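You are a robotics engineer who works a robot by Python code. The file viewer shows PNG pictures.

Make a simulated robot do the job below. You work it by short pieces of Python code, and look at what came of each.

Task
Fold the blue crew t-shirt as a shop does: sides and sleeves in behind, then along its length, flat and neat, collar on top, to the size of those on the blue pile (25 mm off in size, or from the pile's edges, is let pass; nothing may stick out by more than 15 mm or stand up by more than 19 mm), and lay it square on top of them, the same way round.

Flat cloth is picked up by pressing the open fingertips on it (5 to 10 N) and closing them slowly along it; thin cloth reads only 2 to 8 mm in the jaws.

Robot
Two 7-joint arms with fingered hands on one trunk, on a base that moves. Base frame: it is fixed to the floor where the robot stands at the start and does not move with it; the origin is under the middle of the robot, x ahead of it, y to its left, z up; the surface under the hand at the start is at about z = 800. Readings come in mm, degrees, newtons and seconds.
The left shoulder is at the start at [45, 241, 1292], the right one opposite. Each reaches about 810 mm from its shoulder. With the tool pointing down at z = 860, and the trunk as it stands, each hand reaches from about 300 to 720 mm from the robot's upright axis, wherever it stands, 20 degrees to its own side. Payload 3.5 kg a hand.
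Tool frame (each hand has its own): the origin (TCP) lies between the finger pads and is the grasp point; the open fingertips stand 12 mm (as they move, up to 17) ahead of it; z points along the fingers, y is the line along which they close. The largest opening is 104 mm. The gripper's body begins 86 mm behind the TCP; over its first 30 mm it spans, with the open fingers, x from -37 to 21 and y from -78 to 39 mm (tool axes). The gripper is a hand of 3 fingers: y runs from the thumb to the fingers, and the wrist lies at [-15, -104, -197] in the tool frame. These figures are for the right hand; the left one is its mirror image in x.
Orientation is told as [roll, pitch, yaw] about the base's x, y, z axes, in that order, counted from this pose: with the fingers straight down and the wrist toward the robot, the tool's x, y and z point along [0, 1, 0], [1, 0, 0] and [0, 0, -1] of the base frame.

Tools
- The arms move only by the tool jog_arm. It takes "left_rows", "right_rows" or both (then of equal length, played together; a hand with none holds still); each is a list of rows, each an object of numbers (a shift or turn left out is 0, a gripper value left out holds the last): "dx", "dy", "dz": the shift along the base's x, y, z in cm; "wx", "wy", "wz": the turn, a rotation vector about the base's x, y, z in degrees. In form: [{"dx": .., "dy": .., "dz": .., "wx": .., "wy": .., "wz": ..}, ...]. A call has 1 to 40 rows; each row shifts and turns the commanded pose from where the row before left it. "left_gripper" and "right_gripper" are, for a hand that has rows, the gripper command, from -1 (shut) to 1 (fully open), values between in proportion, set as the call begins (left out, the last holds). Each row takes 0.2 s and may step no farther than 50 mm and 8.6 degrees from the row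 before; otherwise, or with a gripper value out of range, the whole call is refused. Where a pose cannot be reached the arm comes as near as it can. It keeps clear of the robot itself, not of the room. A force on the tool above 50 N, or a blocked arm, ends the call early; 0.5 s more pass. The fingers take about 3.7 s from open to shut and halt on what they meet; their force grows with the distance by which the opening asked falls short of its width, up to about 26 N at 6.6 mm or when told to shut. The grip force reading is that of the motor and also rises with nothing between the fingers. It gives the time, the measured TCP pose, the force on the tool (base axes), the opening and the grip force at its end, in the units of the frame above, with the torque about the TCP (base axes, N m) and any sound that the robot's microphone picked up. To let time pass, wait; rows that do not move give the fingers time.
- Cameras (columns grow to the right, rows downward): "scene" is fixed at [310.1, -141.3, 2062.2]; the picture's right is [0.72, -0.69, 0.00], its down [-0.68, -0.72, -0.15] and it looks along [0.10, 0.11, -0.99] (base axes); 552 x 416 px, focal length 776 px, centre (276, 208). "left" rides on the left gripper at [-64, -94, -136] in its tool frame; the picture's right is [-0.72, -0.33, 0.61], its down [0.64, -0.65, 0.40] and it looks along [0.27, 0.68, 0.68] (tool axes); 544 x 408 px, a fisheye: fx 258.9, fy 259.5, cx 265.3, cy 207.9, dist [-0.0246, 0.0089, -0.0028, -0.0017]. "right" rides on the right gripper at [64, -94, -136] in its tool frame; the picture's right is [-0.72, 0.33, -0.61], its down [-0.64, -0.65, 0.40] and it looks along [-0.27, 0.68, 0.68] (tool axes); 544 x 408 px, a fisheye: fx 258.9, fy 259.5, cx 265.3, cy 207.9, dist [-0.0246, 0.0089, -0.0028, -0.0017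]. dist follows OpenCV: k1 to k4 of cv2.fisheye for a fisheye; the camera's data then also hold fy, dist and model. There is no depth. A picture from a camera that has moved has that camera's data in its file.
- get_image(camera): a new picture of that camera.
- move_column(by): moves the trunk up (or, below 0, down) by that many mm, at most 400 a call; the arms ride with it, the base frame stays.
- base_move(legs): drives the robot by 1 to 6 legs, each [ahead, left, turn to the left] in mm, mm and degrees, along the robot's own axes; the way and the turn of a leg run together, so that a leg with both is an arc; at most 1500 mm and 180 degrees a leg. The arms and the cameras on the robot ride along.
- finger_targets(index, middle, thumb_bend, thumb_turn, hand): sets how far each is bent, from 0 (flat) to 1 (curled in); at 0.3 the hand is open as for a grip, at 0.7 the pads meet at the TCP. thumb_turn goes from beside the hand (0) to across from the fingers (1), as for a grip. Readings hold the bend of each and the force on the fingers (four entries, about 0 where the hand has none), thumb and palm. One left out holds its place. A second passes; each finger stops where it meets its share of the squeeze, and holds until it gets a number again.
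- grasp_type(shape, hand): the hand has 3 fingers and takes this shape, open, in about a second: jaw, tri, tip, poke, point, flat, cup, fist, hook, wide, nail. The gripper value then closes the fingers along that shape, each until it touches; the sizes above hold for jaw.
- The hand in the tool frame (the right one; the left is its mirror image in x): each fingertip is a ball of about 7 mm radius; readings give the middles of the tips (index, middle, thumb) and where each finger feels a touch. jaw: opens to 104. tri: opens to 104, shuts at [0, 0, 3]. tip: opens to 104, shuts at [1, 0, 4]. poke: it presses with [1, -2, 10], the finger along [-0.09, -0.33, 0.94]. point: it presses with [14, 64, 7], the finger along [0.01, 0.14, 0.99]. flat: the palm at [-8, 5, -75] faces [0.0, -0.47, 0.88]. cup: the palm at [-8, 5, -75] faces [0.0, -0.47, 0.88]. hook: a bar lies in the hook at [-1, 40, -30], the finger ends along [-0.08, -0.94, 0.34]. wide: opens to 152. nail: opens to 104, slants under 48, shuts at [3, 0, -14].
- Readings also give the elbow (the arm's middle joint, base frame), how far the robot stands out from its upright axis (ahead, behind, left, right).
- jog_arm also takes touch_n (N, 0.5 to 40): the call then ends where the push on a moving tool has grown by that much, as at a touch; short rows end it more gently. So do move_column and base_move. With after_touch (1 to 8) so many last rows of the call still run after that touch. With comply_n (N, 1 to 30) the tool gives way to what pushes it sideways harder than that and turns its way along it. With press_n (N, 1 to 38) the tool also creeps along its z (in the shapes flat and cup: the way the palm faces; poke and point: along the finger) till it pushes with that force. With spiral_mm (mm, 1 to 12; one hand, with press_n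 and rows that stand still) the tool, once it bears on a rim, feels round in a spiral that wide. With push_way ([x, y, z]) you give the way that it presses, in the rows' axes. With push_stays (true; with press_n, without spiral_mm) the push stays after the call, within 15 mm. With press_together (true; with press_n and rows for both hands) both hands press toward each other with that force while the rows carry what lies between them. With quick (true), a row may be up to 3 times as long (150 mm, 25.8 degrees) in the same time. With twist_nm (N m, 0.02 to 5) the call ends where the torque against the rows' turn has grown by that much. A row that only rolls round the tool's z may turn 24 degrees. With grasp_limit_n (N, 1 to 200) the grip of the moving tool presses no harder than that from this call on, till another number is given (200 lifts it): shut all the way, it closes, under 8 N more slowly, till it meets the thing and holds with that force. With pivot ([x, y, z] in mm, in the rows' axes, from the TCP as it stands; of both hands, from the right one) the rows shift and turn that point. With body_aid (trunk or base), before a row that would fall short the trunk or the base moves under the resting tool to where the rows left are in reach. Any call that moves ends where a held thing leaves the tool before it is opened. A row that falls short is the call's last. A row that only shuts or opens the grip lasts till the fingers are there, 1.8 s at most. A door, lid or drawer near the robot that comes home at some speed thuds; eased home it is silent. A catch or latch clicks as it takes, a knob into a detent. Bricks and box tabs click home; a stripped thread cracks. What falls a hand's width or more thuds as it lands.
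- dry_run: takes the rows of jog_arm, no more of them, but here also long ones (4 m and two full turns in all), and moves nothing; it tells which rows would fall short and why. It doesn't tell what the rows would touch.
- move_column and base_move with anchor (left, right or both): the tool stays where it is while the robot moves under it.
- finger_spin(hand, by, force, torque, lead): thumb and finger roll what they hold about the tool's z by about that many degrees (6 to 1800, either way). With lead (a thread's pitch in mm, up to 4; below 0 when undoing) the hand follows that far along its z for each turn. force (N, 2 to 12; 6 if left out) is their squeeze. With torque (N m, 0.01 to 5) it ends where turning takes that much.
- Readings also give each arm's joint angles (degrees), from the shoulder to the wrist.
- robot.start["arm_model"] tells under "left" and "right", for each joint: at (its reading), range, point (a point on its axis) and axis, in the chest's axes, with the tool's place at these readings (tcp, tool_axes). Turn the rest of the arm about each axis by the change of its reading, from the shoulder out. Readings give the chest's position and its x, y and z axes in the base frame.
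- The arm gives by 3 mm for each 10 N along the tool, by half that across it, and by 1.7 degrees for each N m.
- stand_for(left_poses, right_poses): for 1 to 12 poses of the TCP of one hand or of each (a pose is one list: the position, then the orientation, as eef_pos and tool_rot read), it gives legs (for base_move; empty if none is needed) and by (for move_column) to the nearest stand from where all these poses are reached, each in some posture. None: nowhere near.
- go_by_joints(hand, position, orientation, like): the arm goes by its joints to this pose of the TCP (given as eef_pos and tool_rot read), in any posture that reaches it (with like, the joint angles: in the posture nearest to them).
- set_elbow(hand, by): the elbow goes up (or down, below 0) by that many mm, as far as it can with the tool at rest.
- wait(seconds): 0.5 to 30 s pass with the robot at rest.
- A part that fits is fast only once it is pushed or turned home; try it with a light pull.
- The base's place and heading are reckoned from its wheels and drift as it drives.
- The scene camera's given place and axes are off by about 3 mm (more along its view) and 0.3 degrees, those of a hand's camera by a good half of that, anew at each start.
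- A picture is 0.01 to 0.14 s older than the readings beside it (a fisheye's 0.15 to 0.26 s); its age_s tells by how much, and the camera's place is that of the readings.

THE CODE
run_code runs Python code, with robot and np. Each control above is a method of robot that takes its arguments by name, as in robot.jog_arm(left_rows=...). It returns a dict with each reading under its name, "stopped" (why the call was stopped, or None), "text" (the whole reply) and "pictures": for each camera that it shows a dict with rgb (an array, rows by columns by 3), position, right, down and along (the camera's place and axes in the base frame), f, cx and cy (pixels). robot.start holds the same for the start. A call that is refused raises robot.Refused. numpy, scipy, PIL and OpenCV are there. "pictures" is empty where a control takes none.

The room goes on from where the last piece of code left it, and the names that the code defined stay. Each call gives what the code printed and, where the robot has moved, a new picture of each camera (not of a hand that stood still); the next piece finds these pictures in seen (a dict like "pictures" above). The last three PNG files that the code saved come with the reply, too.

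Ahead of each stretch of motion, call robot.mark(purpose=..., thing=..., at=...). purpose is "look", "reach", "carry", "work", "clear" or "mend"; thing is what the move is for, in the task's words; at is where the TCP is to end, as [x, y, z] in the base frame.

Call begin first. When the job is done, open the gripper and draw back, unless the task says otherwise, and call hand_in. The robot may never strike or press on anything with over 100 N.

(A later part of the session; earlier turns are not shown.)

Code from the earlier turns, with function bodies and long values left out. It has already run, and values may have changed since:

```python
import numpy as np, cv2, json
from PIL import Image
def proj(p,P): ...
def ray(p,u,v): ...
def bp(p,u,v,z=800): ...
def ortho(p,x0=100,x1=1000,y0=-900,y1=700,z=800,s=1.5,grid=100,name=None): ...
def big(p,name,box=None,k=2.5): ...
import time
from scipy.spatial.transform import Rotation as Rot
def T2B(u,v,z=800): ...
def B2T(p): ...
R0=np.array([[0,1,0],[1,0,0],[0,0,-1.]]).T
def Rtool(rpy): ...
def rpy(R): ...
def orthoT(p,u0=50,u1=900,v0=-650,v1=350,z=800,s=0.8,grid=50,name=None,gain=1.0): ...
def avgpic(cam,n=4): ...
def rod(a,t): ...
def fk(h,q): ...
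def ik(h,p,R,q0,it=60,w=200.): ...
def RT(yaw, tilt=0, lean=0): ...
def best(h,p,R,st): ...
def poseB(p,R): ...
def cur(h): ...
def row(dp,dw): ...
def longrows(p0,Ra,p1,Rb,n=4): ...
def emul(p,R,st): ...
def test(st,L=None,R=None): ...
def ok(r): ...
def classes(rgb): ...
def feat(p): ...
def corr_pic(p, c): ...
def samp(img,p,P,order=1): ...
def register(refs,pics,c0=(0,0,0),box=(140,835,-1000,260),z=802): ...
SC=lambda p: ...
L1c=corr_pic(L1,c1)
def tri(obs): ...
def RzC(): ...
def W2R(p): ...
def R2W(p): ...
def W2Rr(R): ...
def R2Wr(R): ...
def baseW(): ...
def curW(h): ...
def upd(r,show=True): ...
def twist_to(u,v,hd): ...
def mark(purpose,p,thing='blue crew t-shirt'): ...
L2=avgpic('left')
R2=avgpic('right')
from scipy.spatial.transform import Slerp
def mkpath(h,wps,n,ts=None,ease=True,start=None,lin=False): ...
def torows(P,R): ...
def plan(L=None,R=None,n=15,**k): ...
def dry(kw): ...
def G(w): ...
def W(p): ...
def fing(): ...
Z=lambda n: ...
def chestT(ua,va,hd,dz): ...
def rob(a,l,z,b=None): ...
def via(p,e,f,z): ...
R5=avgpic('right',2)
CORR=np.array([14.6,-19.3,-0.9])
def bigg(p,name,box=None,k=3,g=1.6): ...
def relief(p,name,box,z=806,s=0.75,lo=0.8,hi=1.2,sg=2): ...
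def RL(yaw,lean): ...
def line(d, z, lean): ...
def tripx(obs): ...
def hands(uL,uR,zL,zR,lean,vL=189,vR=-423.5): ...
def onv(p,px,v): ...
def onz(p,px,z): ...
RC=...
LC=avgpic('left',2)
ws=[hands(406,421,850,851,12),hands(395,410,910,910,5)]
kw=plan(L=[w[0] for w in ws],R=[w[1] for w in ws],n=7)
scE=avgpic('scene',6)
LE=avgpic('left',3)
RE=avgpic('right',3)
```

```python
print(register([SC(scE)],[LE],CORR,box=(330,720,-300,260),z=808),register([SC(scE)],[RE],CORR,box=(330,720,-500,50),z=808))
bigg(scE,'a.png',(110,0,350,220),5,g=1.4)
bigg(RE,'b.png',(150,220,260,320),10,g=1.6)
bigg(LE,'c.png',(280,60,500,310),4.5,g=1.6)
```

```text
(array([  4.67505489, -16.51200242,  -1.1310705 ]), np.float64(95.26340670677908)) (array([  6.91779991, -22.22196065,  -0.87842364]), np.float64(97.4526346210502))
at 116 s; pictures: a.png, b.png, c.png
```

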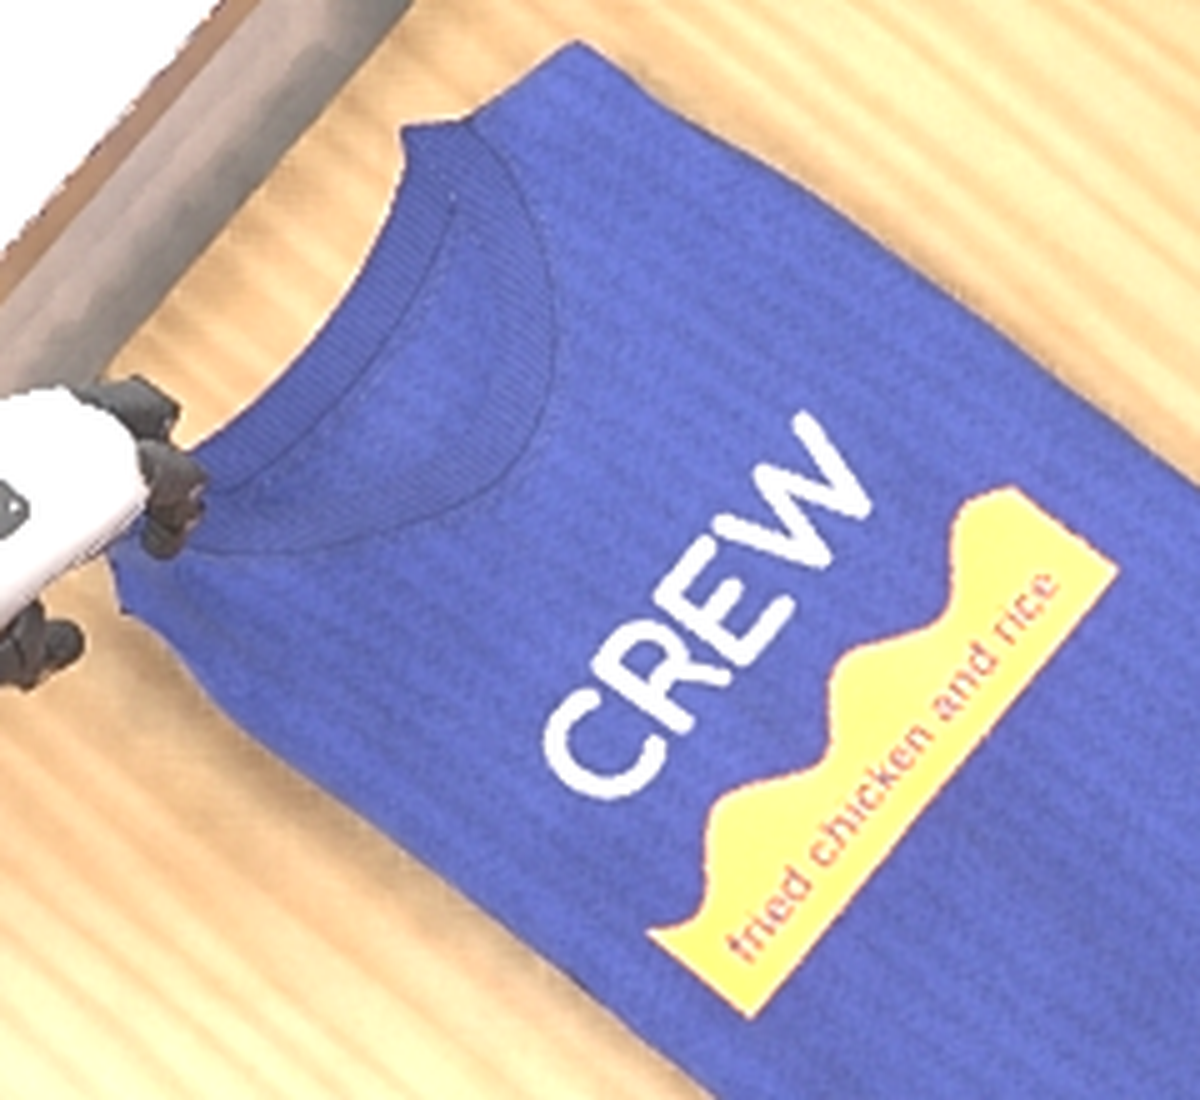

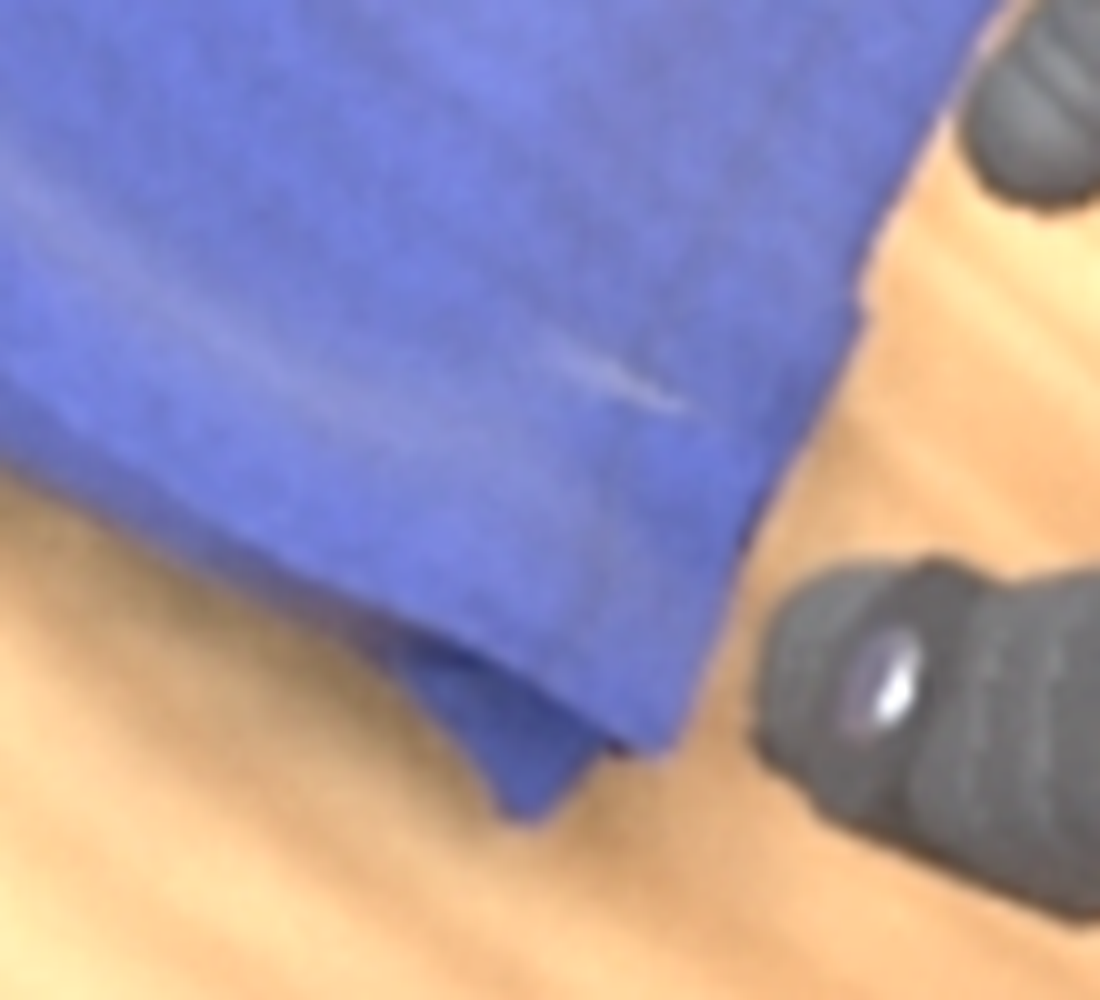

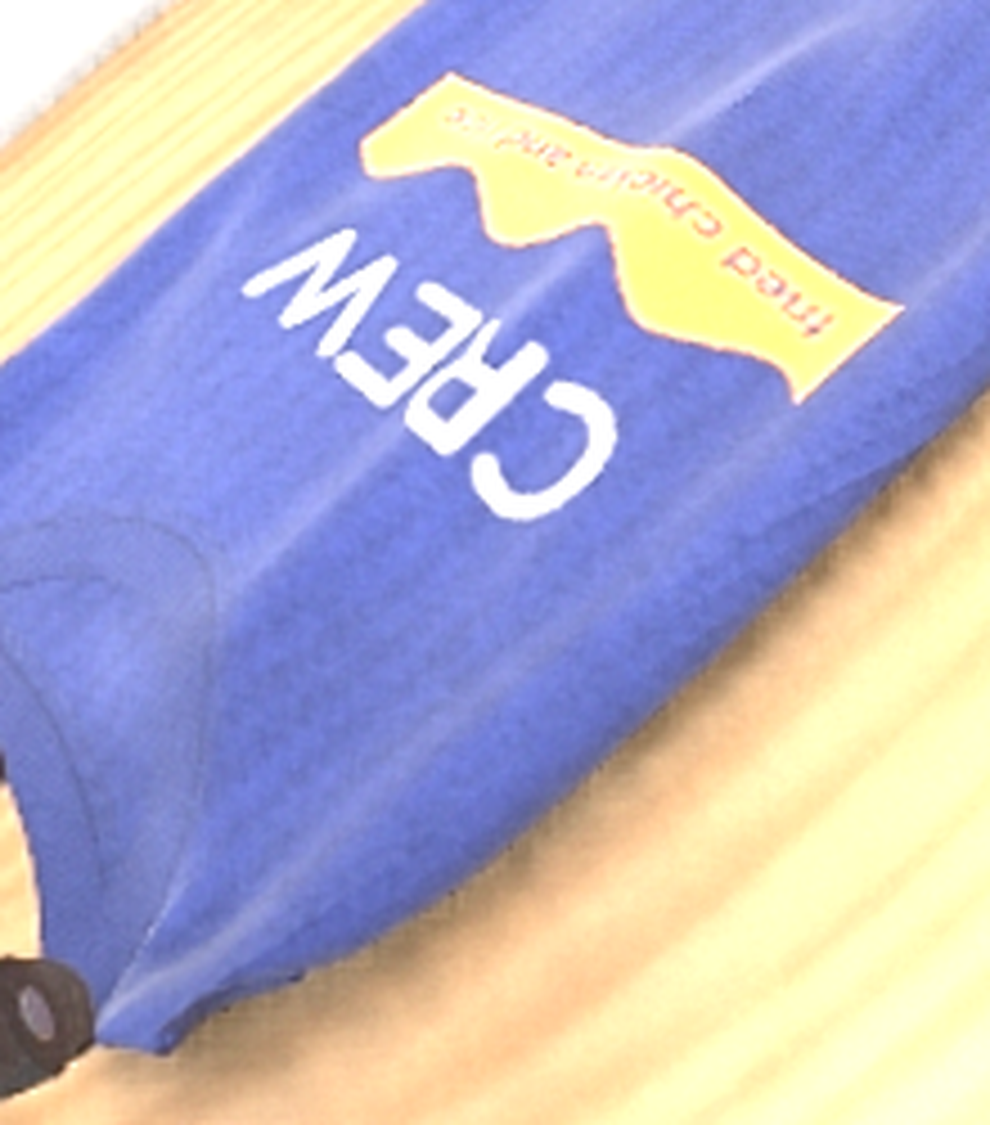

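```python
CORR=np.array([9.0,-19.0,-1.1])
sA=lambda x,y:(110+x/5,y/5);lC=lambda x,y:(280+x/4.5,60+y/4.5);rB=lambda x,y:(150+x/10,220+y/10)
for n,a,b in [('print BL',(750,1018),(905,307)),('print TL',(648,930),(800,405)),('print BR',(1120,570),(450,73)),('W top right',(805,412),(245,295)),('valley2',(828,765),(603,222)),('valley3',(947,612),(467,165)),('C left',(543,740),(520,520)),('collar bottom',(510,460),(205,555)),('shoulder lower tip',(125,613),(170,1052)),('R top left',(592,668),(445,455))]:
    print(n,tripx([(SC(scE),sA(*a)),(W(LE),lC(*b))]))
for v in (-44,):
    print([onv(W(LE),lC(*p),v) for p in [(905,307),(850,285),(800,245),(750,195),(700,160),(670,147),(630,147),(580,125),(520,100),(450,73)]])
print('hem top corner',[onv(W(RE),rB(670,752),v) for v in (-436,-440,-444)],'lower',[onv(W(RE),rB(525,825),v) for v in (-432,-436,-440,-444)],onz(W(RE),rB(525,825),804))
print('hem edge',[onv(W(RE),rB(*p),-443) for p in [(990,20),(930,150),(862,290),(800,450),(745,560),(700,690)]])
print('far hem corner',onv(W(RE),(718/2.6,455/2.6),-445))
```

```text
print BL (array([421.2, -41.6, 811.5]), [array([-0.1,  0.6]), array([-0.7, -0.2])])
print TL (array([422.4,   2.1, 814.2]), [array([-0.1,  0.8]), array([-1.2, -0.2])])
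print BR (array([616.8, -42.3, 807.4]), [array([0.1, 0.3]), array([-0.3,  0. ])])
W top right (array([593.4,  73.4, 809.5]), [array([0.1, 0.1]), array([-0.1,  0. ])])
valley2 (array([502.3,  -9.4, 818.3]), [array([0. , 0.2]), array([-0.2,  0. ])])
valley3 (array([568.2,  -7.5, 811. ]), [array([0.2, 0.7]), array([-0.8,  0.1])])
C left (array([451.4,  70.2, 813.9]), [array([-0.1, -0.2]), array([ 0.3, -0. ])])
collar bottom (array([518.7, 138.7, 807.4]), [array([0.7, 1. ]), array([-1.4,  0.5])])
shoulder lower tip (array([397.9, 205.2, 814.6]), [array([-0.2, -0.1]), array([ 0.3, -0.2])])
R top left (array([479.7,  72.1, 816.9]), [array([-0., -0.]), array([0., 0.])])
[array([422., -44., 809.]), array([442., -44., 803.]), array([459., -44., 807.]), array([475., -44., 816.]), array([493., -44., 820.]), array([506., -44., 819.]), array([526., -44., 810.]), array([549., -44., 809.]), array([579., -44., 807.]), array([619., -44., 805.])]
hem top corner [array([ 398., -436.,  842.]), array([ 403., -440.,  832.]), array([ 409., -444.,  821.])] lower [array([ 390., -432.,  828.]), array([ 395., -436.,  816.]), array([ 401., -440.,  804.]), array([ 406., -444.,  792.])] [ 401. -440.  804.]
hem edge [array([ 526., -443.,  810.]), array([ 500., -443.,  812.]), array([ 476., -443.,  813.]), array([ 449., -443.,  819.]), array([ 433., -443.,  819.]), array([ 415., -443.,  824.])]
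far hem corner [ 641. -445.  817.]
at 116 s; pictures: none, as the robot has not moved
```

```python
views={'L1':L1c,'L2':corr_pic(L2,(-2,3,2.5)),'R2':corr_pic(R2,(3,2,2.3)),'R5':corr_pic(R5,(14.6,-19.3,-1.1))}
ims=[]
for k,p in views.items():
    print(k,B2T(p['position']).round());ims.append(orthoT(p,230,690,-1080,-710,z=853,s=0.8,gain=1.4))
Image.fromarray(np.vstack([np.hstack(ims[:2]),np.hstack(ims[2:])])).save('a.png')
```

```text
L1 [ 233. -215. 1338.]
L2 [ 106. -283. 1338.]
R2 [ -34. -253. 1129.]
R5 [  12. -349. 1441.]
at 116 s; pictures: a.png
```

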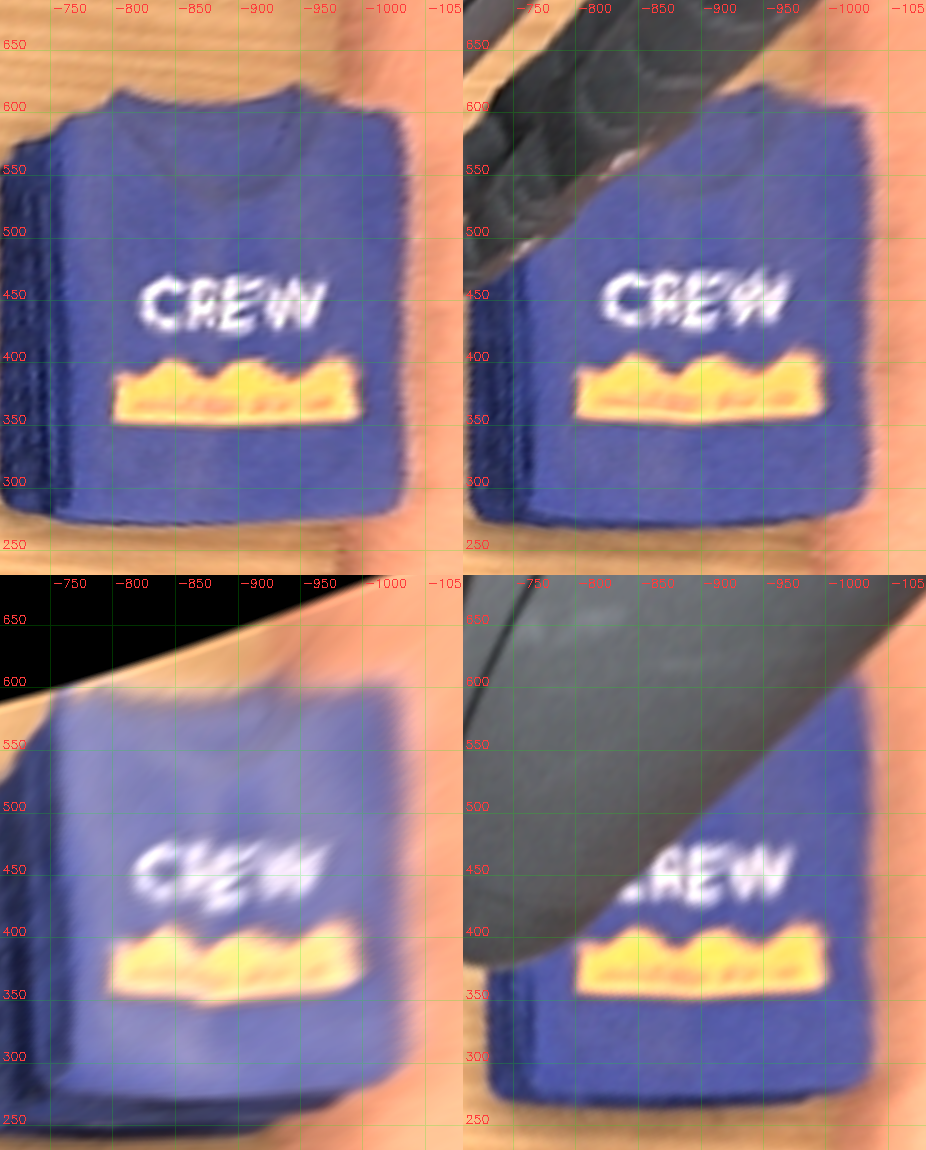

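```python
def RH(yaw,lean=0,tilt=0):
    # heading yaw; lean: fingers point ahead; tilt: fingers point to the hand's right
    return Rot.from_euler('z',yaw,degrees=True).as_matrix()@Rot.from_euler('y',-lean,degrees=True).as_matrix()@Rot.from_euler('x',-tilt,degrees=True).as_matrix()@R0
print(RH(0,0,15)[:,2],RH(90,0,15)[:,2])
def testseq(st,seq,n=3):
    kw={}
    for h,i in (('left',0),('right',1)):
        p0,Ra=cur(h);rows=[]
        for s in seq:
            p,Rr=emul(s[i][0],s[i][1],st);rows+=longrows(p0,Ra,p,Rr,n);p0,Ra=p,Rr
        kw[h+'_rows']=rows
    t=robot.dry_run(**kw)['text'];return ' | '.join(l[:170] for l in t.split('\n') if 'fingertips' not in l)
for hd in (20,30,40,50):
    print(hd,testseq((25,-335,hd,-150),[(([427,-124,880],RH(90,0,12)),([623,-124,880],RH(90,0,12))),(([427,-124,812],RH(90,0,12)),([623,-124,812],RH(90,0,12))),(([427,-90,1215],RH(90,35,12)),([623,-90,1215],RH(90,35,12)))]))
def fin(u,z,yaw,lean,tilt=12): return (([u,-800,z],RH(yaw,lean,tilt)),([u,-996,z],RH(yaw,lean,tilt)))
for hd in (-25,-30,-35,-40):
    print(hd,testseq((25,-335,hd,-150),[fin(480,1215,-20,45),fin(630,1200,-20,50),fin(460,1050,-20,40),fin(350,940,-15,28),fin(285,880,-12,12)]))
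```

```text
[ 0.         -0.25881905 -0.96592583] [ 2.58819045e-01 -5.74693726e-17 -9.65925826e-01]
20 left hand would fall short: row 7, 8 (row 7: joint 6, 7 at its end (1 is at the shoulder); short by 101.0 mm and 9.0 degrees; another posture of the arm reaches the last 
30 every row is in reach
40 left hand would fall short: row 9 (row 9: joint 2, 6 at its end (1 is at the shoulder); short by 56.0 mm and 5.0 degrees; no clear posture reaches the last pose from here
50 left hand would fall short: row 3, 4, 5, 6, 7, 8, 9 (row 3: joint 2, 6 at its end (1 is at the shoulder); short by 12.0 mm and 1.0 degrees; no clear posture reaches the l
-25 left hand would fall short: row 3, 4, 5, 6, 7, 8, 9, 10, 11, 12, 13, 14, 15 (row 3: joint 2 at its end (1 is at the shoulder); short by 17.0 mm and 1.0 degrees; no clear 
-30 left hand would fall short: row 10, 11, 12, 13, 14, 15 (row 10: joint 2 at its end (1 is at the shoulder); short by 7.0 mm and 1.0 degrees; no clear posture reaches the l
-35 left hand would fall short: row 12, 13, 14, 15 (row 12: joint 2 at its end (1 is at the shoulder); short by 39.0 mm and 3.0 degrees; no clear posture reaches the last pos
-40 left hand would fall short: row 14, 15 (row 14: joint 2 at its end (1 is at the shoulder); short by 28.0 mm and 5.0 degrees; no clear posture reaches the last pose from h | right hand would fall short: row 6 (row 6: the arm is stretched; short by 26.0 mm and 1.0 degrees; another posture of the arm reaches the last pose; with body_aid the rob
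at 116 s; pictures: scene
```

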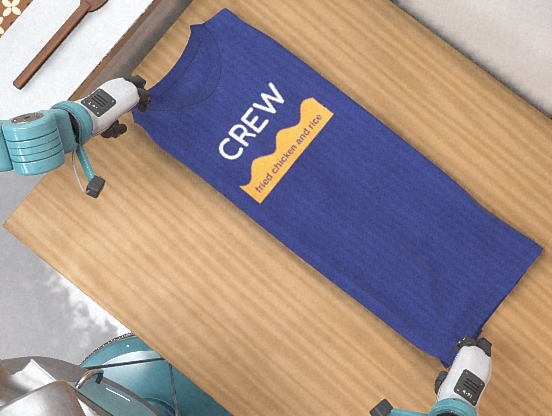

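```python
def ikW(h,p,R,st,q0):
    c,Rc=chestT(*st);return ik(h,Rc.T@(np.array(p,float)-c),Rc.T@R,q0,it=40)
qL0=np.array([80,0,-70,60,60,-30,30.]);qR0=np.array([70,30,-40,50,30,-30,10.])
t0=time.time()
for (ua,va) in ((40,-340),(0,-355)):
  for dz in (-150,-240):
    for hd in (-34,-40,-46):
        st=(ua,va,hd,dz);out=[]
        out.append([round(ikW('right',[u,-996,1195],RH(-20,55,12),st,qR0)[1]) for u in (600,630)])
        out.append([round(ikW('left',[u,-800,1195],RH(-20,55,12),st,qL0)[1]) for u in (630,)])
        out.append([round(ikW('left',[400,-800,985],RH(y,l,t),st,qL0)[1]) for y,l,t in ((-15,25,12),(-20,20,25))])
        out.append([round(ikW('left',[290,-800,880],RH(y,l,t),st,qL0)[1]) for y,l,t in ((-10,5,12),(-20,5,12),(-10,5,25),(-20,5,25),(-30,5,25))])
        print(st,out)
print(time.time()-t0)
```

```text
(40, -340, -34, -150) [[0, 0], [0], [7, 0], [62, 48, 19, 1, 0]]
(40, -340, -40, -150) [[0, 0], [0], [0, 0], [20, 4, 0, 0, 0]]
(40, -340, -46, -150) [[0, 23], [0], [0, 0], [0, 0, 0, 0, 0]]
(40, -340, -34, -240) [[0, 0], [0], [7, 0], [67, 49, 26, 6, 0]]
(40, -340, -40, -240) [[0, 0], [0], [0, 0], [21, 5, 0, 0, 0]]
(40, -340, -46, -240) [[0, 15], [0], [18, 0], [0, 0, 22, 0, 0]]
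(0, -355, -34, -150) [[0, 0], [0], [0, 0], [20, 5, 0, 0, 0]]
(0, -355, -40, -150) [[0, 24], [0], [0, 0], [0, 0, 0, 0, 0]]
(0, -355, -46, -150) [[28, 54], [0], [0, 0], [0, 0, 0, 0, 0]]
(0, -355, -34, -240) [[0, 0], [0], [0, 0], [21, 6, 0, 0, 0]]
(0, -355, -40, -240) [[0, 15], [0], [0, 0], [0, 0, 9, 0, 0]]
(0, -355, -46, -240) [[16, 42], [0], [0, 0], [0, 0, 11, 0, 0]]
0.6787242889404297
at 116 s; pictures: none, as the robot has not moved
```

```python
print(baseW());tw=twist_to(15,-335,30);print(tw)
mark('reach',(623,-124,820))
r=upd(robot.base_move(legs=[tw]))
LF=avgpic('left',2);RF=avgpic('right',2);scF=avgpic('scene',4)
orthoT(SC(scF),300,750,-560,300,z=810,s=0.7,name='a.png',gain=1.5)
orthoT(W(RF),100,900,-800,350,z=804,s=1,name='b.png',gain=1.2);orthoT(W(LF),100,900,-600,550,z=804,s=1,name='c.png',gain=1.2)
```

```text
[ -90.73570675 -118.89230627   -0.3       ]
[47.3680820200944, -238.7611731208321, 30.299999999999997]
t 118.6 stopped None baseW [  12.4 -335.6   32.3] chest [  74. -300. 1143.] pitch 10.6
  left [260.9 181.6 909.5] rot [ 0.  -4.8 33.6] F [-0.  -0.1  0.1] w 31.2 gf 0.0 elb [-114.  187. 1033.] q [ 38  66 -28 132  43 -78  51]
  right [ 600.  -327.7  909.9] rot [ 0.1 -4.9 33.7] F [-0.5  0.2  0.6] w 30.0 gf 0.0 elb [ 448. -680. 1075.] q [ 56  73 -49 129  46 -69  54]
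at 119 s; pictures: scene, right, left, a.png, b.png, c.png
```

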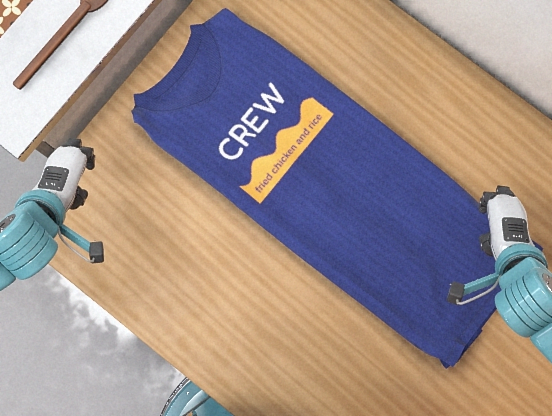

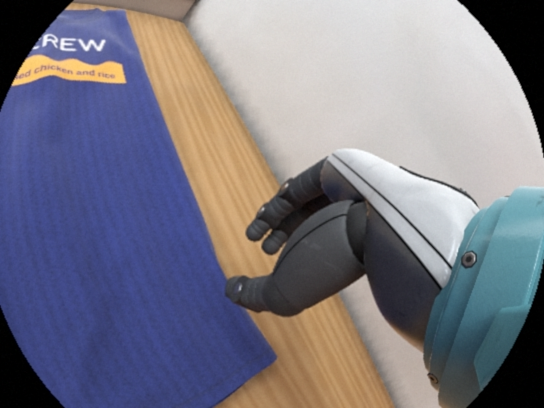

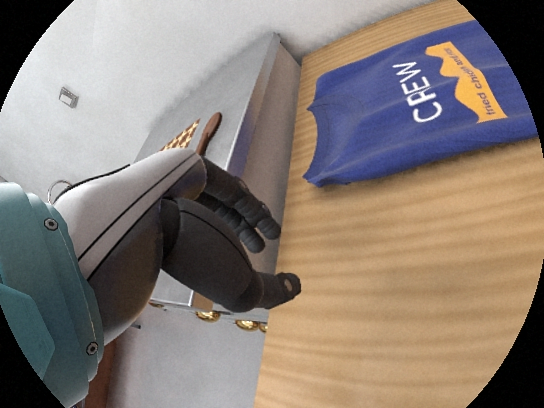

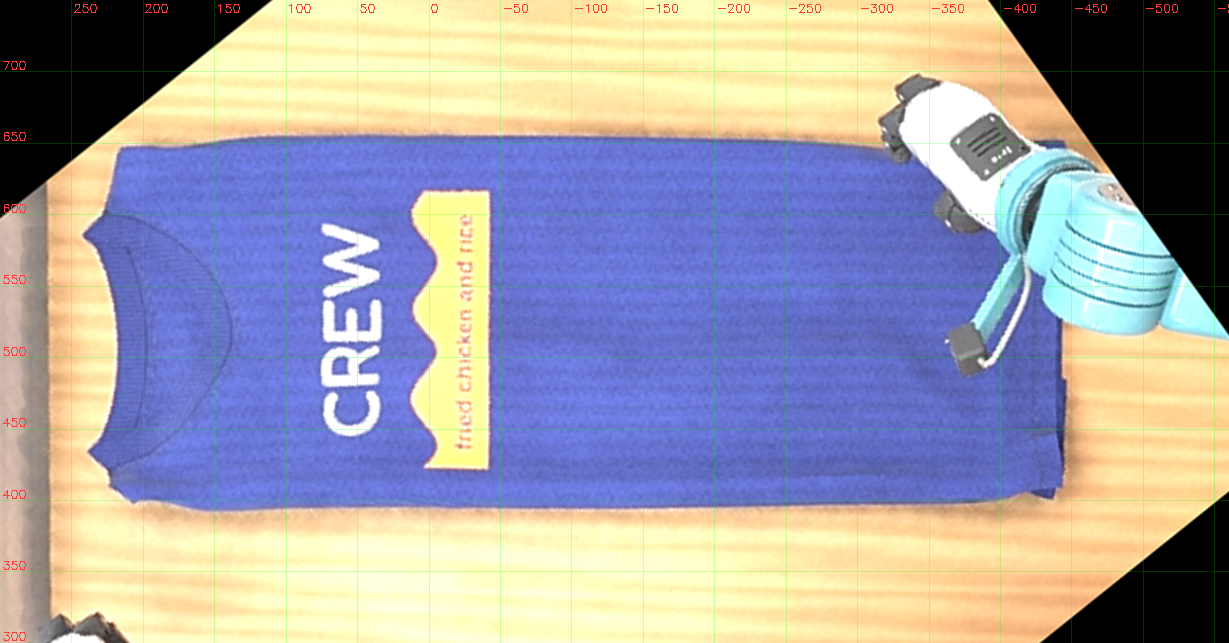

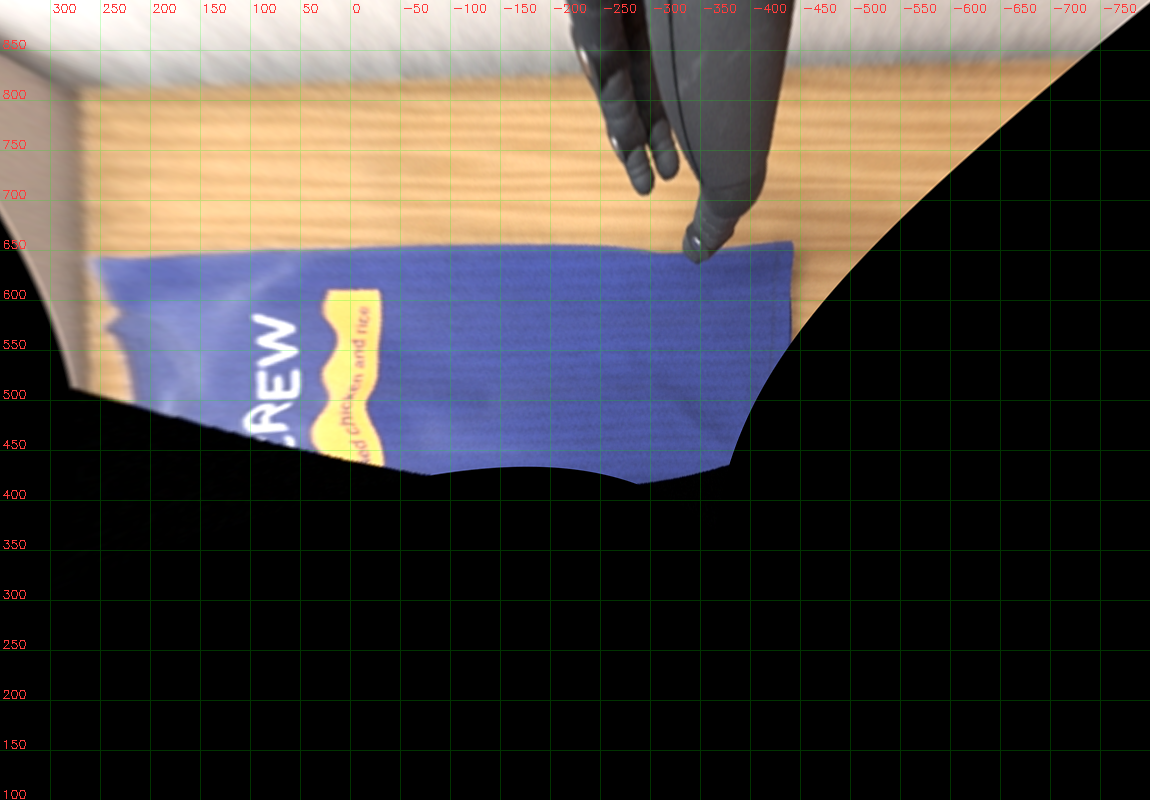

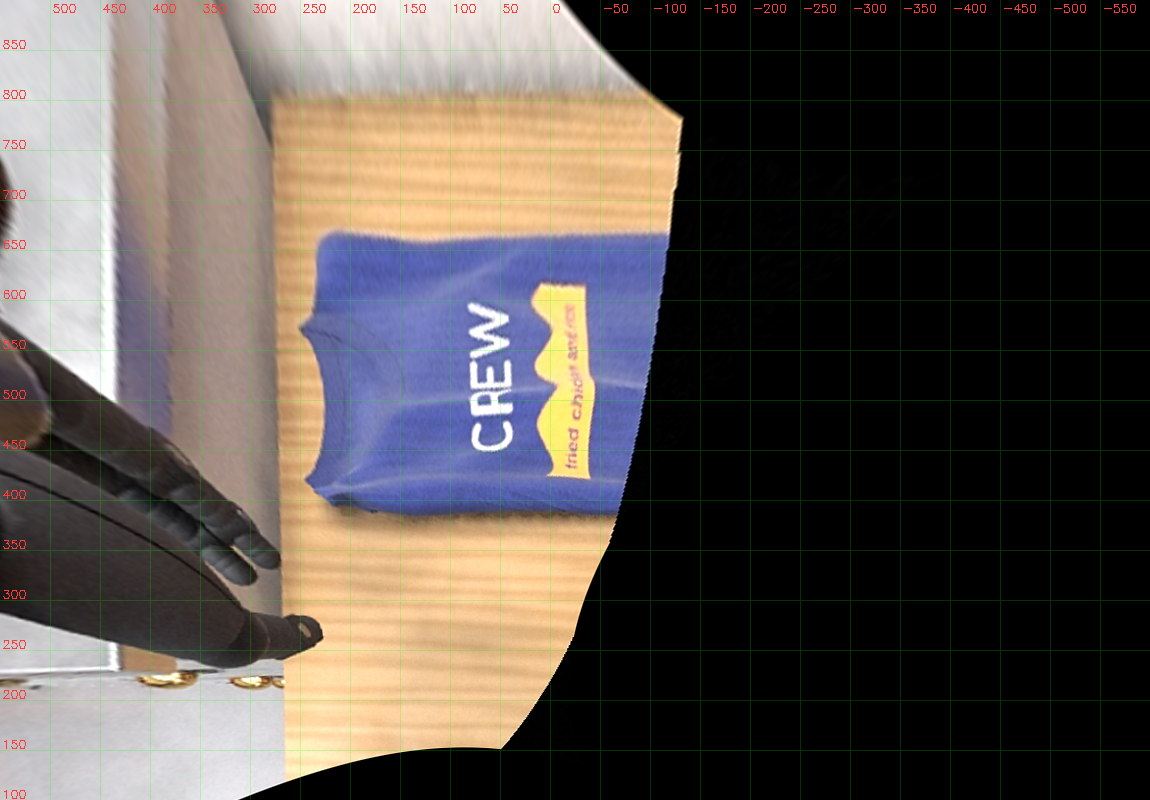

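```python
def adj(dth,du,dv,piv):
    global CORR
    Rz=Rot.from_euler('z',dth,degrees=True).as_matrix();c=T2B(piv[0],piv[1],0)
    d=Rz@(np.array([CORR[0],CORR[1],0])-c)+c+T2B(du,dv,0);CORR=np.array([d[0],d[1],CORR[2]+dth])
adj(-1.3,4,-5,(550,-150));print(baseW())
Lw=[([427,-124,885],RH(90,3,12))];Rw=[([623,-124,885],RH(90,1.5,12))]
kw=plan(L=Lw,R=Rw,n=14)
if dry(kw):
    mark('reach',(623,-124,820))
    r=upd(robot.jog_arm(**kw,left_gripper=G(36),right_gripper=G(36)))
    LG=avgpic('left',3);RG=avgpic('right',3);scG=avgpic('scene',3)
    a=orthoT(W(LG),330,720,-260,150,z=810,s=0.65,gain=1.3);b=orthoT(W(RG),330,720,-260,150,z=810,s=0.65,gain=1.3)
    Image.fromarray(np.hstack([a,b])).save('a.png')
```

```text
[  12.35415157 -328.3107335    31.        ]
left_rows max step 28.3 4.8
right_rows max step 17.4 4.8
every row is in reach
t 121.8 stopped None baseW [  12.7 -328.7   31. ] chest [  74. -294. 1144.] pitch 10.5
  left [ 427.1 -124.1  884.9] rot [-11.9  -2.8  90. ] F [-0.2  0.6  0.1] w 36.0 gf 0.0 elb [ 254.   12. 1116.] q [  97   -8 -100   93   62 -115  161]
  right [ 622.8 -123.6  885.7] rot [-12.1  -1.7  90. ] F [-0.6  0.   0.2] w 34.8 gf 0.1 elb [ 500. -494. 1037.] q [ 74  35 -61  86  67 -60 -19]
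at 122 s; pictures: scene, right, left, a.png
```

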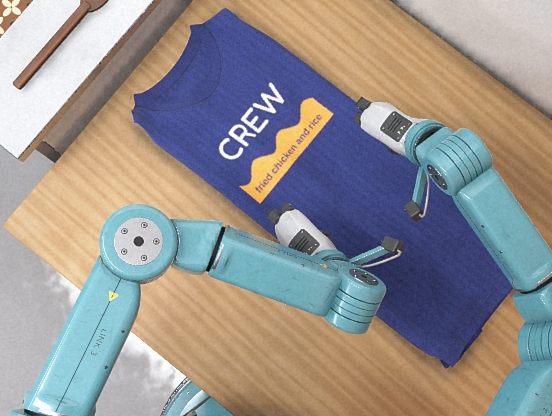

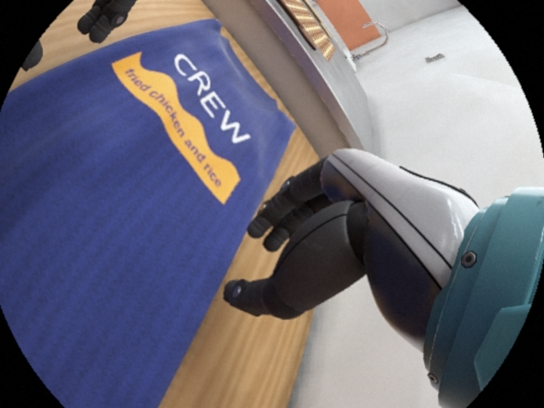

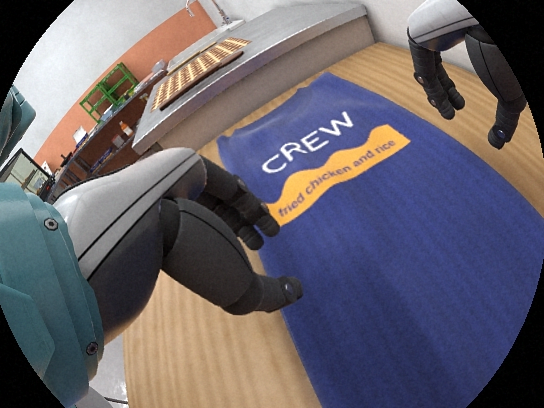

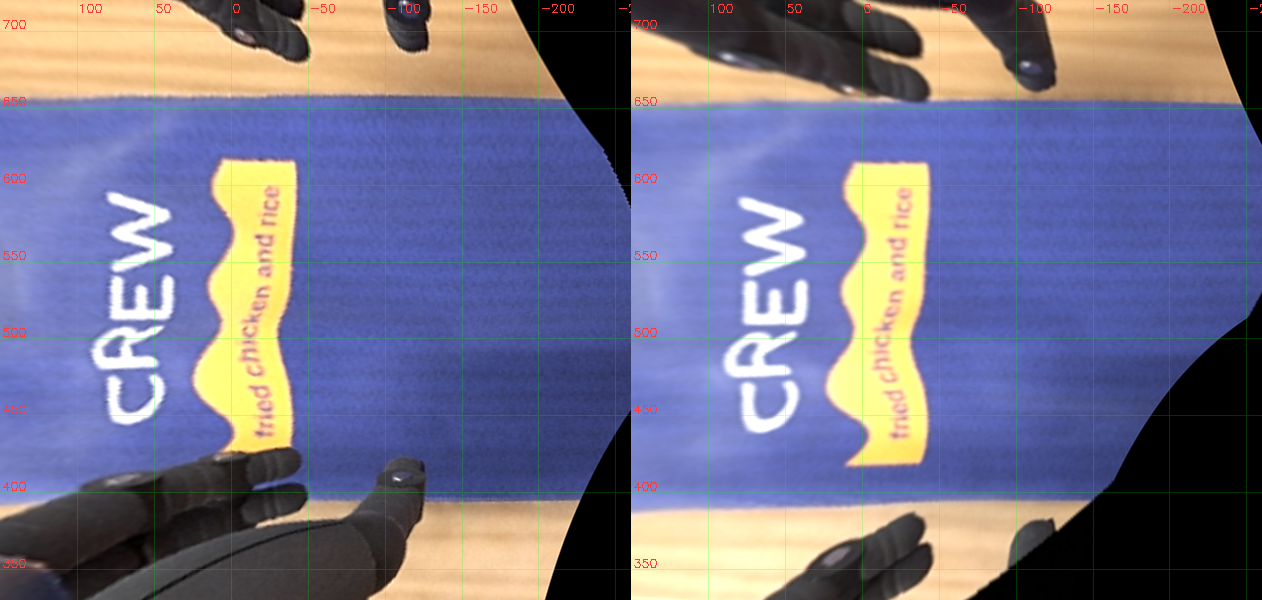

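```python
def seqrows(seq,n=3):
    kw={}
    for h,i in (('left',0),('right',1)):
        p0,Ra=curW(h);P=[p0];R=[Ra]
        for s in seq:
            sl=Slerp([0,1],Rot.from_matrix([R[-1],s[i][1]]));pa=P[-1]
            for k in range(1,n+1): P.append(pa+(np.array(s[i][0])-pa)*k/n);R.append(sl(k/n).as_matrix())
        kw[h+'_rows']=torows(np.array(P),R)
    return kw
def pack(c,yaw,z,lean,tl=12,tr=12,dyaw=0,D=196):
    a=np.radians(yaw);l=np.array([-np.sin(a),np.cos(a)])*D/2
    return ([c[0]+l[0],c[1]+l[1],z],RH(yaw+dyaw,lean,tl)),([c[0]-l[0],c[1]-l[1],z],RH(yaw+dyaw,lean,tr))
seq=[pack((525,-124),90,818,2),pack((525,-110),90,950,8),pack((525,-80),90,1100,20),pack((525,-70),88,1200,35),pack((560,-120),50,1230,45)]
dry(seqrows(seq))
kw=plan(L=[([427,-124,829],RH(90,3,12))],R=[([623,-124,829],RH(90,1.5,12))],n=5)
if dry(kw):
    r=upd(robot.jog_arm(**kw))
    r=upd(robot.jog_arm(left_rows=Z(8),right_rows=Z(8),press_n=7));fing()
```

```text
every row is in reach
left_rows max step 14.3 0.1
right_rows max step 14.5 0.1
every row is in reach
t 123.3 stopped None baseW [  12.7 -328.7   31. ] chest [  74. -294. 1143.] pitch 10.6
  left [ 427.3 -124.1  829.4] rot [-12.3  -3.2  90. ] F [ 0.3  1.  -0.2] w 36.0 gf 0.1 elb [ 246.    8. 1062.] q [  86   -8 -101   90   50 -115  159]
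  right [ 623.5 -124.   828.4] rot [-11.6  -1.3  89.9] F [-0.2  0.1  0.6] w 34.8 gf 0.1 elb [ 491. -492. 1013.] q [ 70  33 -63  82  65 -55 -22]
t 125.2 stopped None baseW [  12.7 -328.7   31. ] chest [  73. -295. 1143.] pitch 10.5
  left [ 429.7 -123.3  816. ] rot [-12.4  -3.1  89.9] F [-1.4 -0.2  6.4] w 37.0 gf 0.0 elb [ 245.    5. 1055.] q [  85   -9 -102   88   49 -113  158]
  right [ 625.7 -123.8  815.6] rot [-11.7  -1.4  89.9] F [-0.5  0.3  4.4] w 35.3 gf 0.1 elb [ 489. -489. 1008.] q [ 68  32 -63  80  65 -53 -23]
  left tips [[-6.2, 25.2, 4.0], [10.6, 25.1, 3.5], [-0.2, -25.6, 2.4]] ff [0.0, 0.0, 0.0, 0.1, 0.0, 0.0] {'left_touch': [None, None, [-4.1, -42.6, 12.0]]}
  right tips [[6.1, 24.6, 4.2], [-11.8, 24.8, 3.5], [-0.4, -25.6, 3.3]] ff [0.1, 0.1, 0.0, 0.0, 0.0, 0.0] {}
at 126 s; pictures: scene, right, left
```

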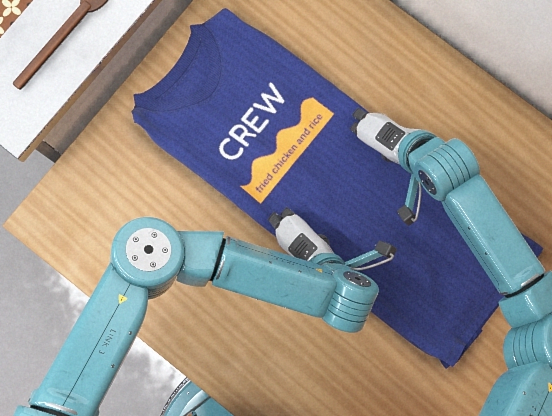

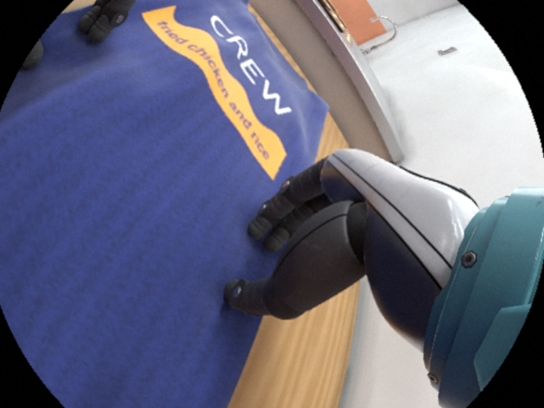

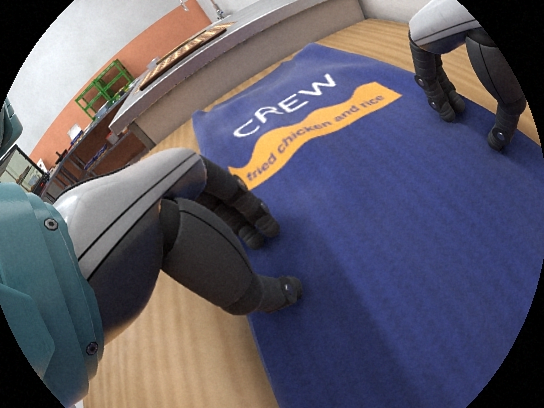

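```python
mark('work',(625,-124,815))
r=upd(robot.jog_arm(left_rows=Z(3),right_rows=Z(3),press_n=7.5))
r=upd(robot.jog_arm(left_rows=Z(9),right_rows=Z(9),press_n=7.5,left_gripper=-1,right_gripper=-1));fing()
a=avgpic('left',1);b=avgpic('right',1)
w=pack((527.5,-116),90,905,6)
kw=plan(L=[w[0]],R=[w[1]],n=9)
if dry(kw):
    r=upd(robot.jog_arm(**kw))
    bigg(avgpic('scene',2),'a.png',k=2,g=1.3)
    Image.fromarray(np.hstack([a['rgb'],b['rgb']])).save('b.png')
```

```text
t 126.9 stopped None baseW [  12.7 -328.7   31. ] chest [  73. -295. 1143.] pitch 10.5
  left [ 429.9 -123.2  816.3] rot [-12.4  -3.   89.9] F [-0.7  0.5  6.7] w 36.2 gf 0.0 elb [ 245.    6. 1055.] q [  85   -8 -102   88   49 -113  158]
  right [ 626.2 -123.6  815.4] rot [-11.8  -1.5  89.9] F [-0.8 -0.9  6.9] w 35.0 gf 0.1 elb [ 489. -489. 1008.] q [ 68  32 -63  80  65 -53 -23]
t 130.8 stopped None baseW [  12.7 -328.7   31. ] chest [  73. -295. 1143.] pitch 10.5
  left [ 430.8 -123.3  814.8] rot [-12.5  -3.2  89.9] F [0.4 0.4 7.9] w 0.0 gf 26.1 elb [ 245.    5. 1054.] q [  85   -9 -102   87   48 -113  158]
  right [ 626.7 -123.2  816. ] rot [-11.8  -1.6  89.9] F [-1.2  0.6  7.4] w 0.0 gf 25.8 elb [ 489. -489. 1008.] q [ 68  32 -63  80  66 -53 -24]
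  left tips [[-6.6, 2.4, 4.3], [10.6, 4.0, 1.6], [-1.0, -8.7, 2.8]] ff [0.0, 0.0, 0.0, 0.0, 0.1, 0.1] {'left_touch': [None, None, [-4.1, -42.6, 12.0]]}
  right tips [[5.9, 4.1, 3.9], [-12.6, 4.4, 4.4], [-1.5, -11.9, 3.4]] ff [0.1, 0.1, 0.0, 0.0, 0.1, 0.0] {}
left_rows max step 12.6 0.4
right_rows max step 12.4 0.6
every row is in reach
t 133.1 stopped None baseW [  12.7 -328.7   31. ] chest [  75. -294. 1143.] pitch 10.6
  left [ 429.2 -116.   901.6] rot [-11.5  -5.6  90.1] F [ 0.4  1.  -0.5] w 0.0 gf 25.4 elb [ 257.    9. 1137.] q [ 101   -9 -102   93   66 -115  161]
  right [ 626.4 -116.8  900.3] rot [-12.  -6.  90.] F [-0.3 -0.1  0.2] w 0.0 gf 26.7 elb [ 500. -498. 1035.] q [ 74  35 -59  87  69 -58 -20]
at 133 s; pictures: scene, right, left, a.png, b.png
```

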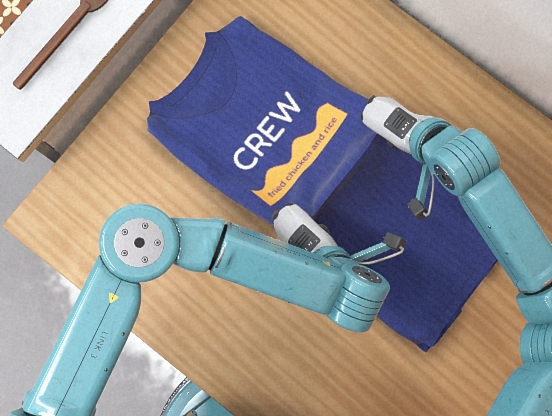

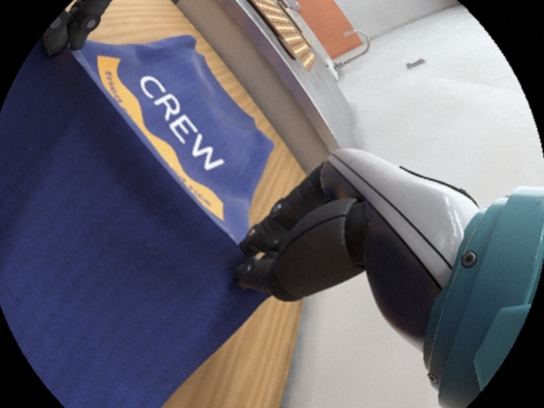

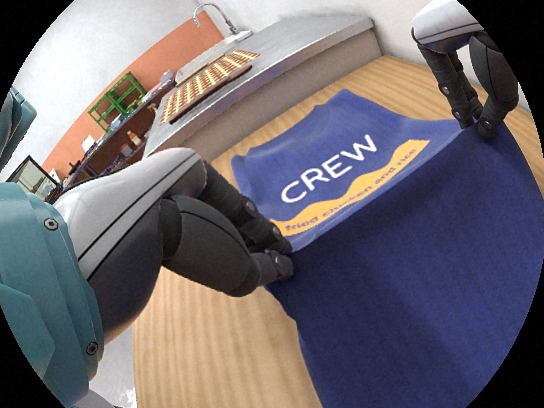

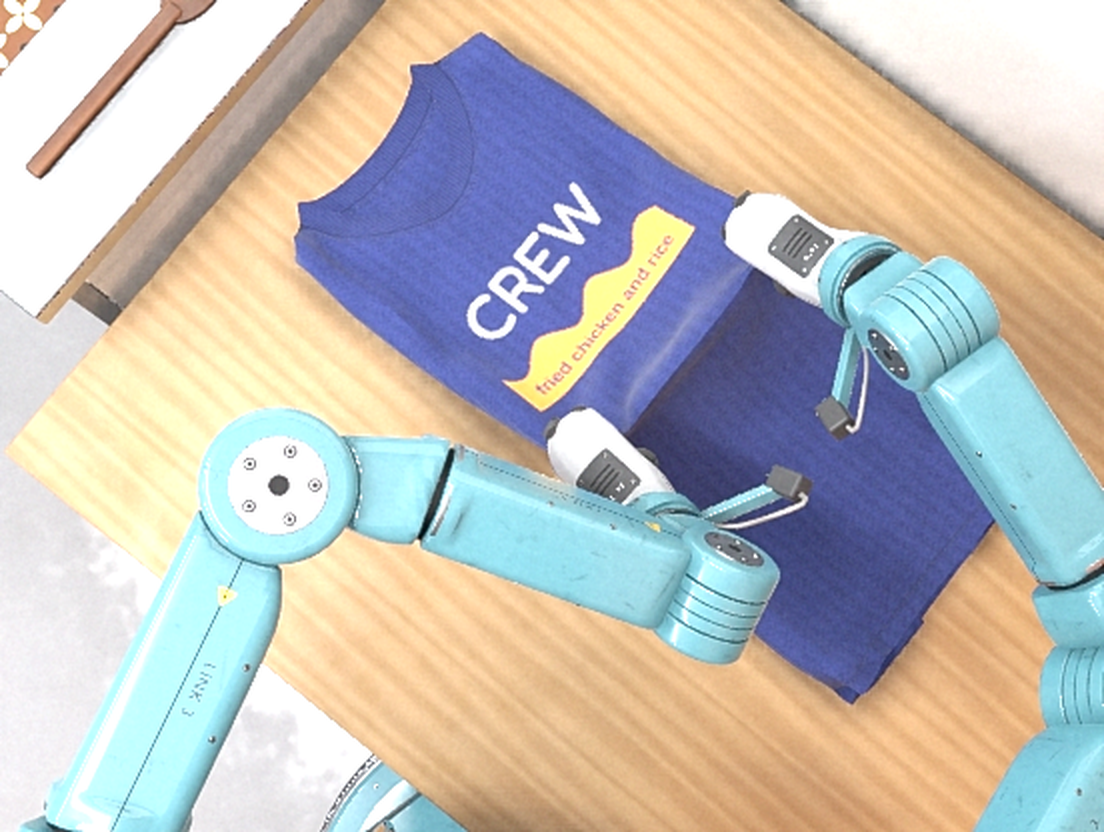

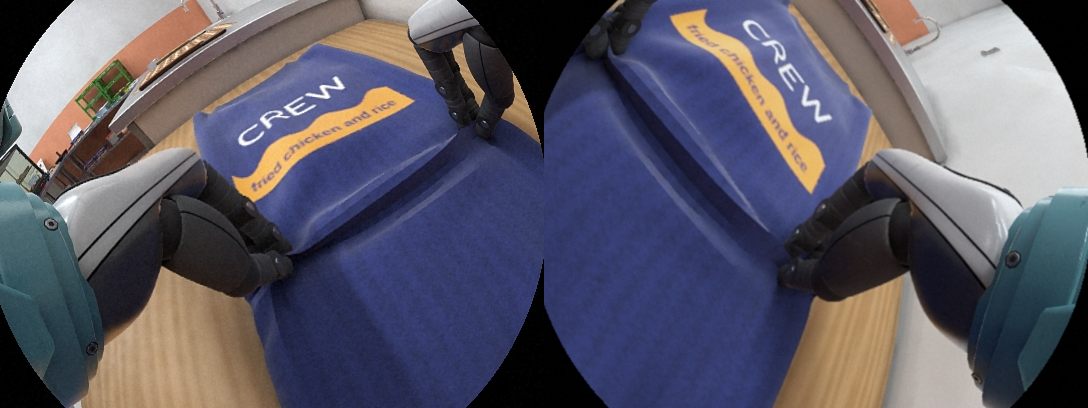

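```python
ws=[pack((528,-98),90,1010,14,D=197),pack((528,-82),90,1120,26,D=197),pack((528,-78),90,1205,36,D=197)]
kw=plan(L=[w[0] for w in ws],R=[w[1] for w in ws],n=24)
if dry(kw):
    mark('work',(626,-78,1205))
    r=upd(robot.jog_arm(**kw));robot.wait(seconds=0.6)
    scH=avgpic('scene',2);bigg(scH,'a.png',k=2.3,g=1.4)
    LH=avgpic('left',2);RH_=avgpic('right',2);bigg(LH,'b.png',(200,0,544,408),2.6);bigg(RH_,'c.png',(0,0,344,408),2.6)
```

```text
left_rows max step 13.8 1.6
right_rows max step 13.9 1.6
every row is in reach
t 138.6 stopped None baseW [  12.7 -328.7   31. ] chest [  75. -294. 1143.] pitch 10.6
  left [ 429.6  -77.4 1204.2] rot [-12.3 -36.2  90.1] F [-0.3 -0.8  0.8] w 0.0 gf 26.0 elb [ 171.  -92. 1363.] q [ 156  -18 -112   82   92 -115  131]
  right [ 625.8  -77.9 1204.8] rot [-11.9 -35.9  90.2] F [ 0.   1.2 -0.2] w 0.0 gf 25.9 elb [ 518. -475. 1122.] q [ 92  32 -42  84  82 -58 -15]
at 140 s; pictures: scene, right, left, a.png, b.png, c.png
```

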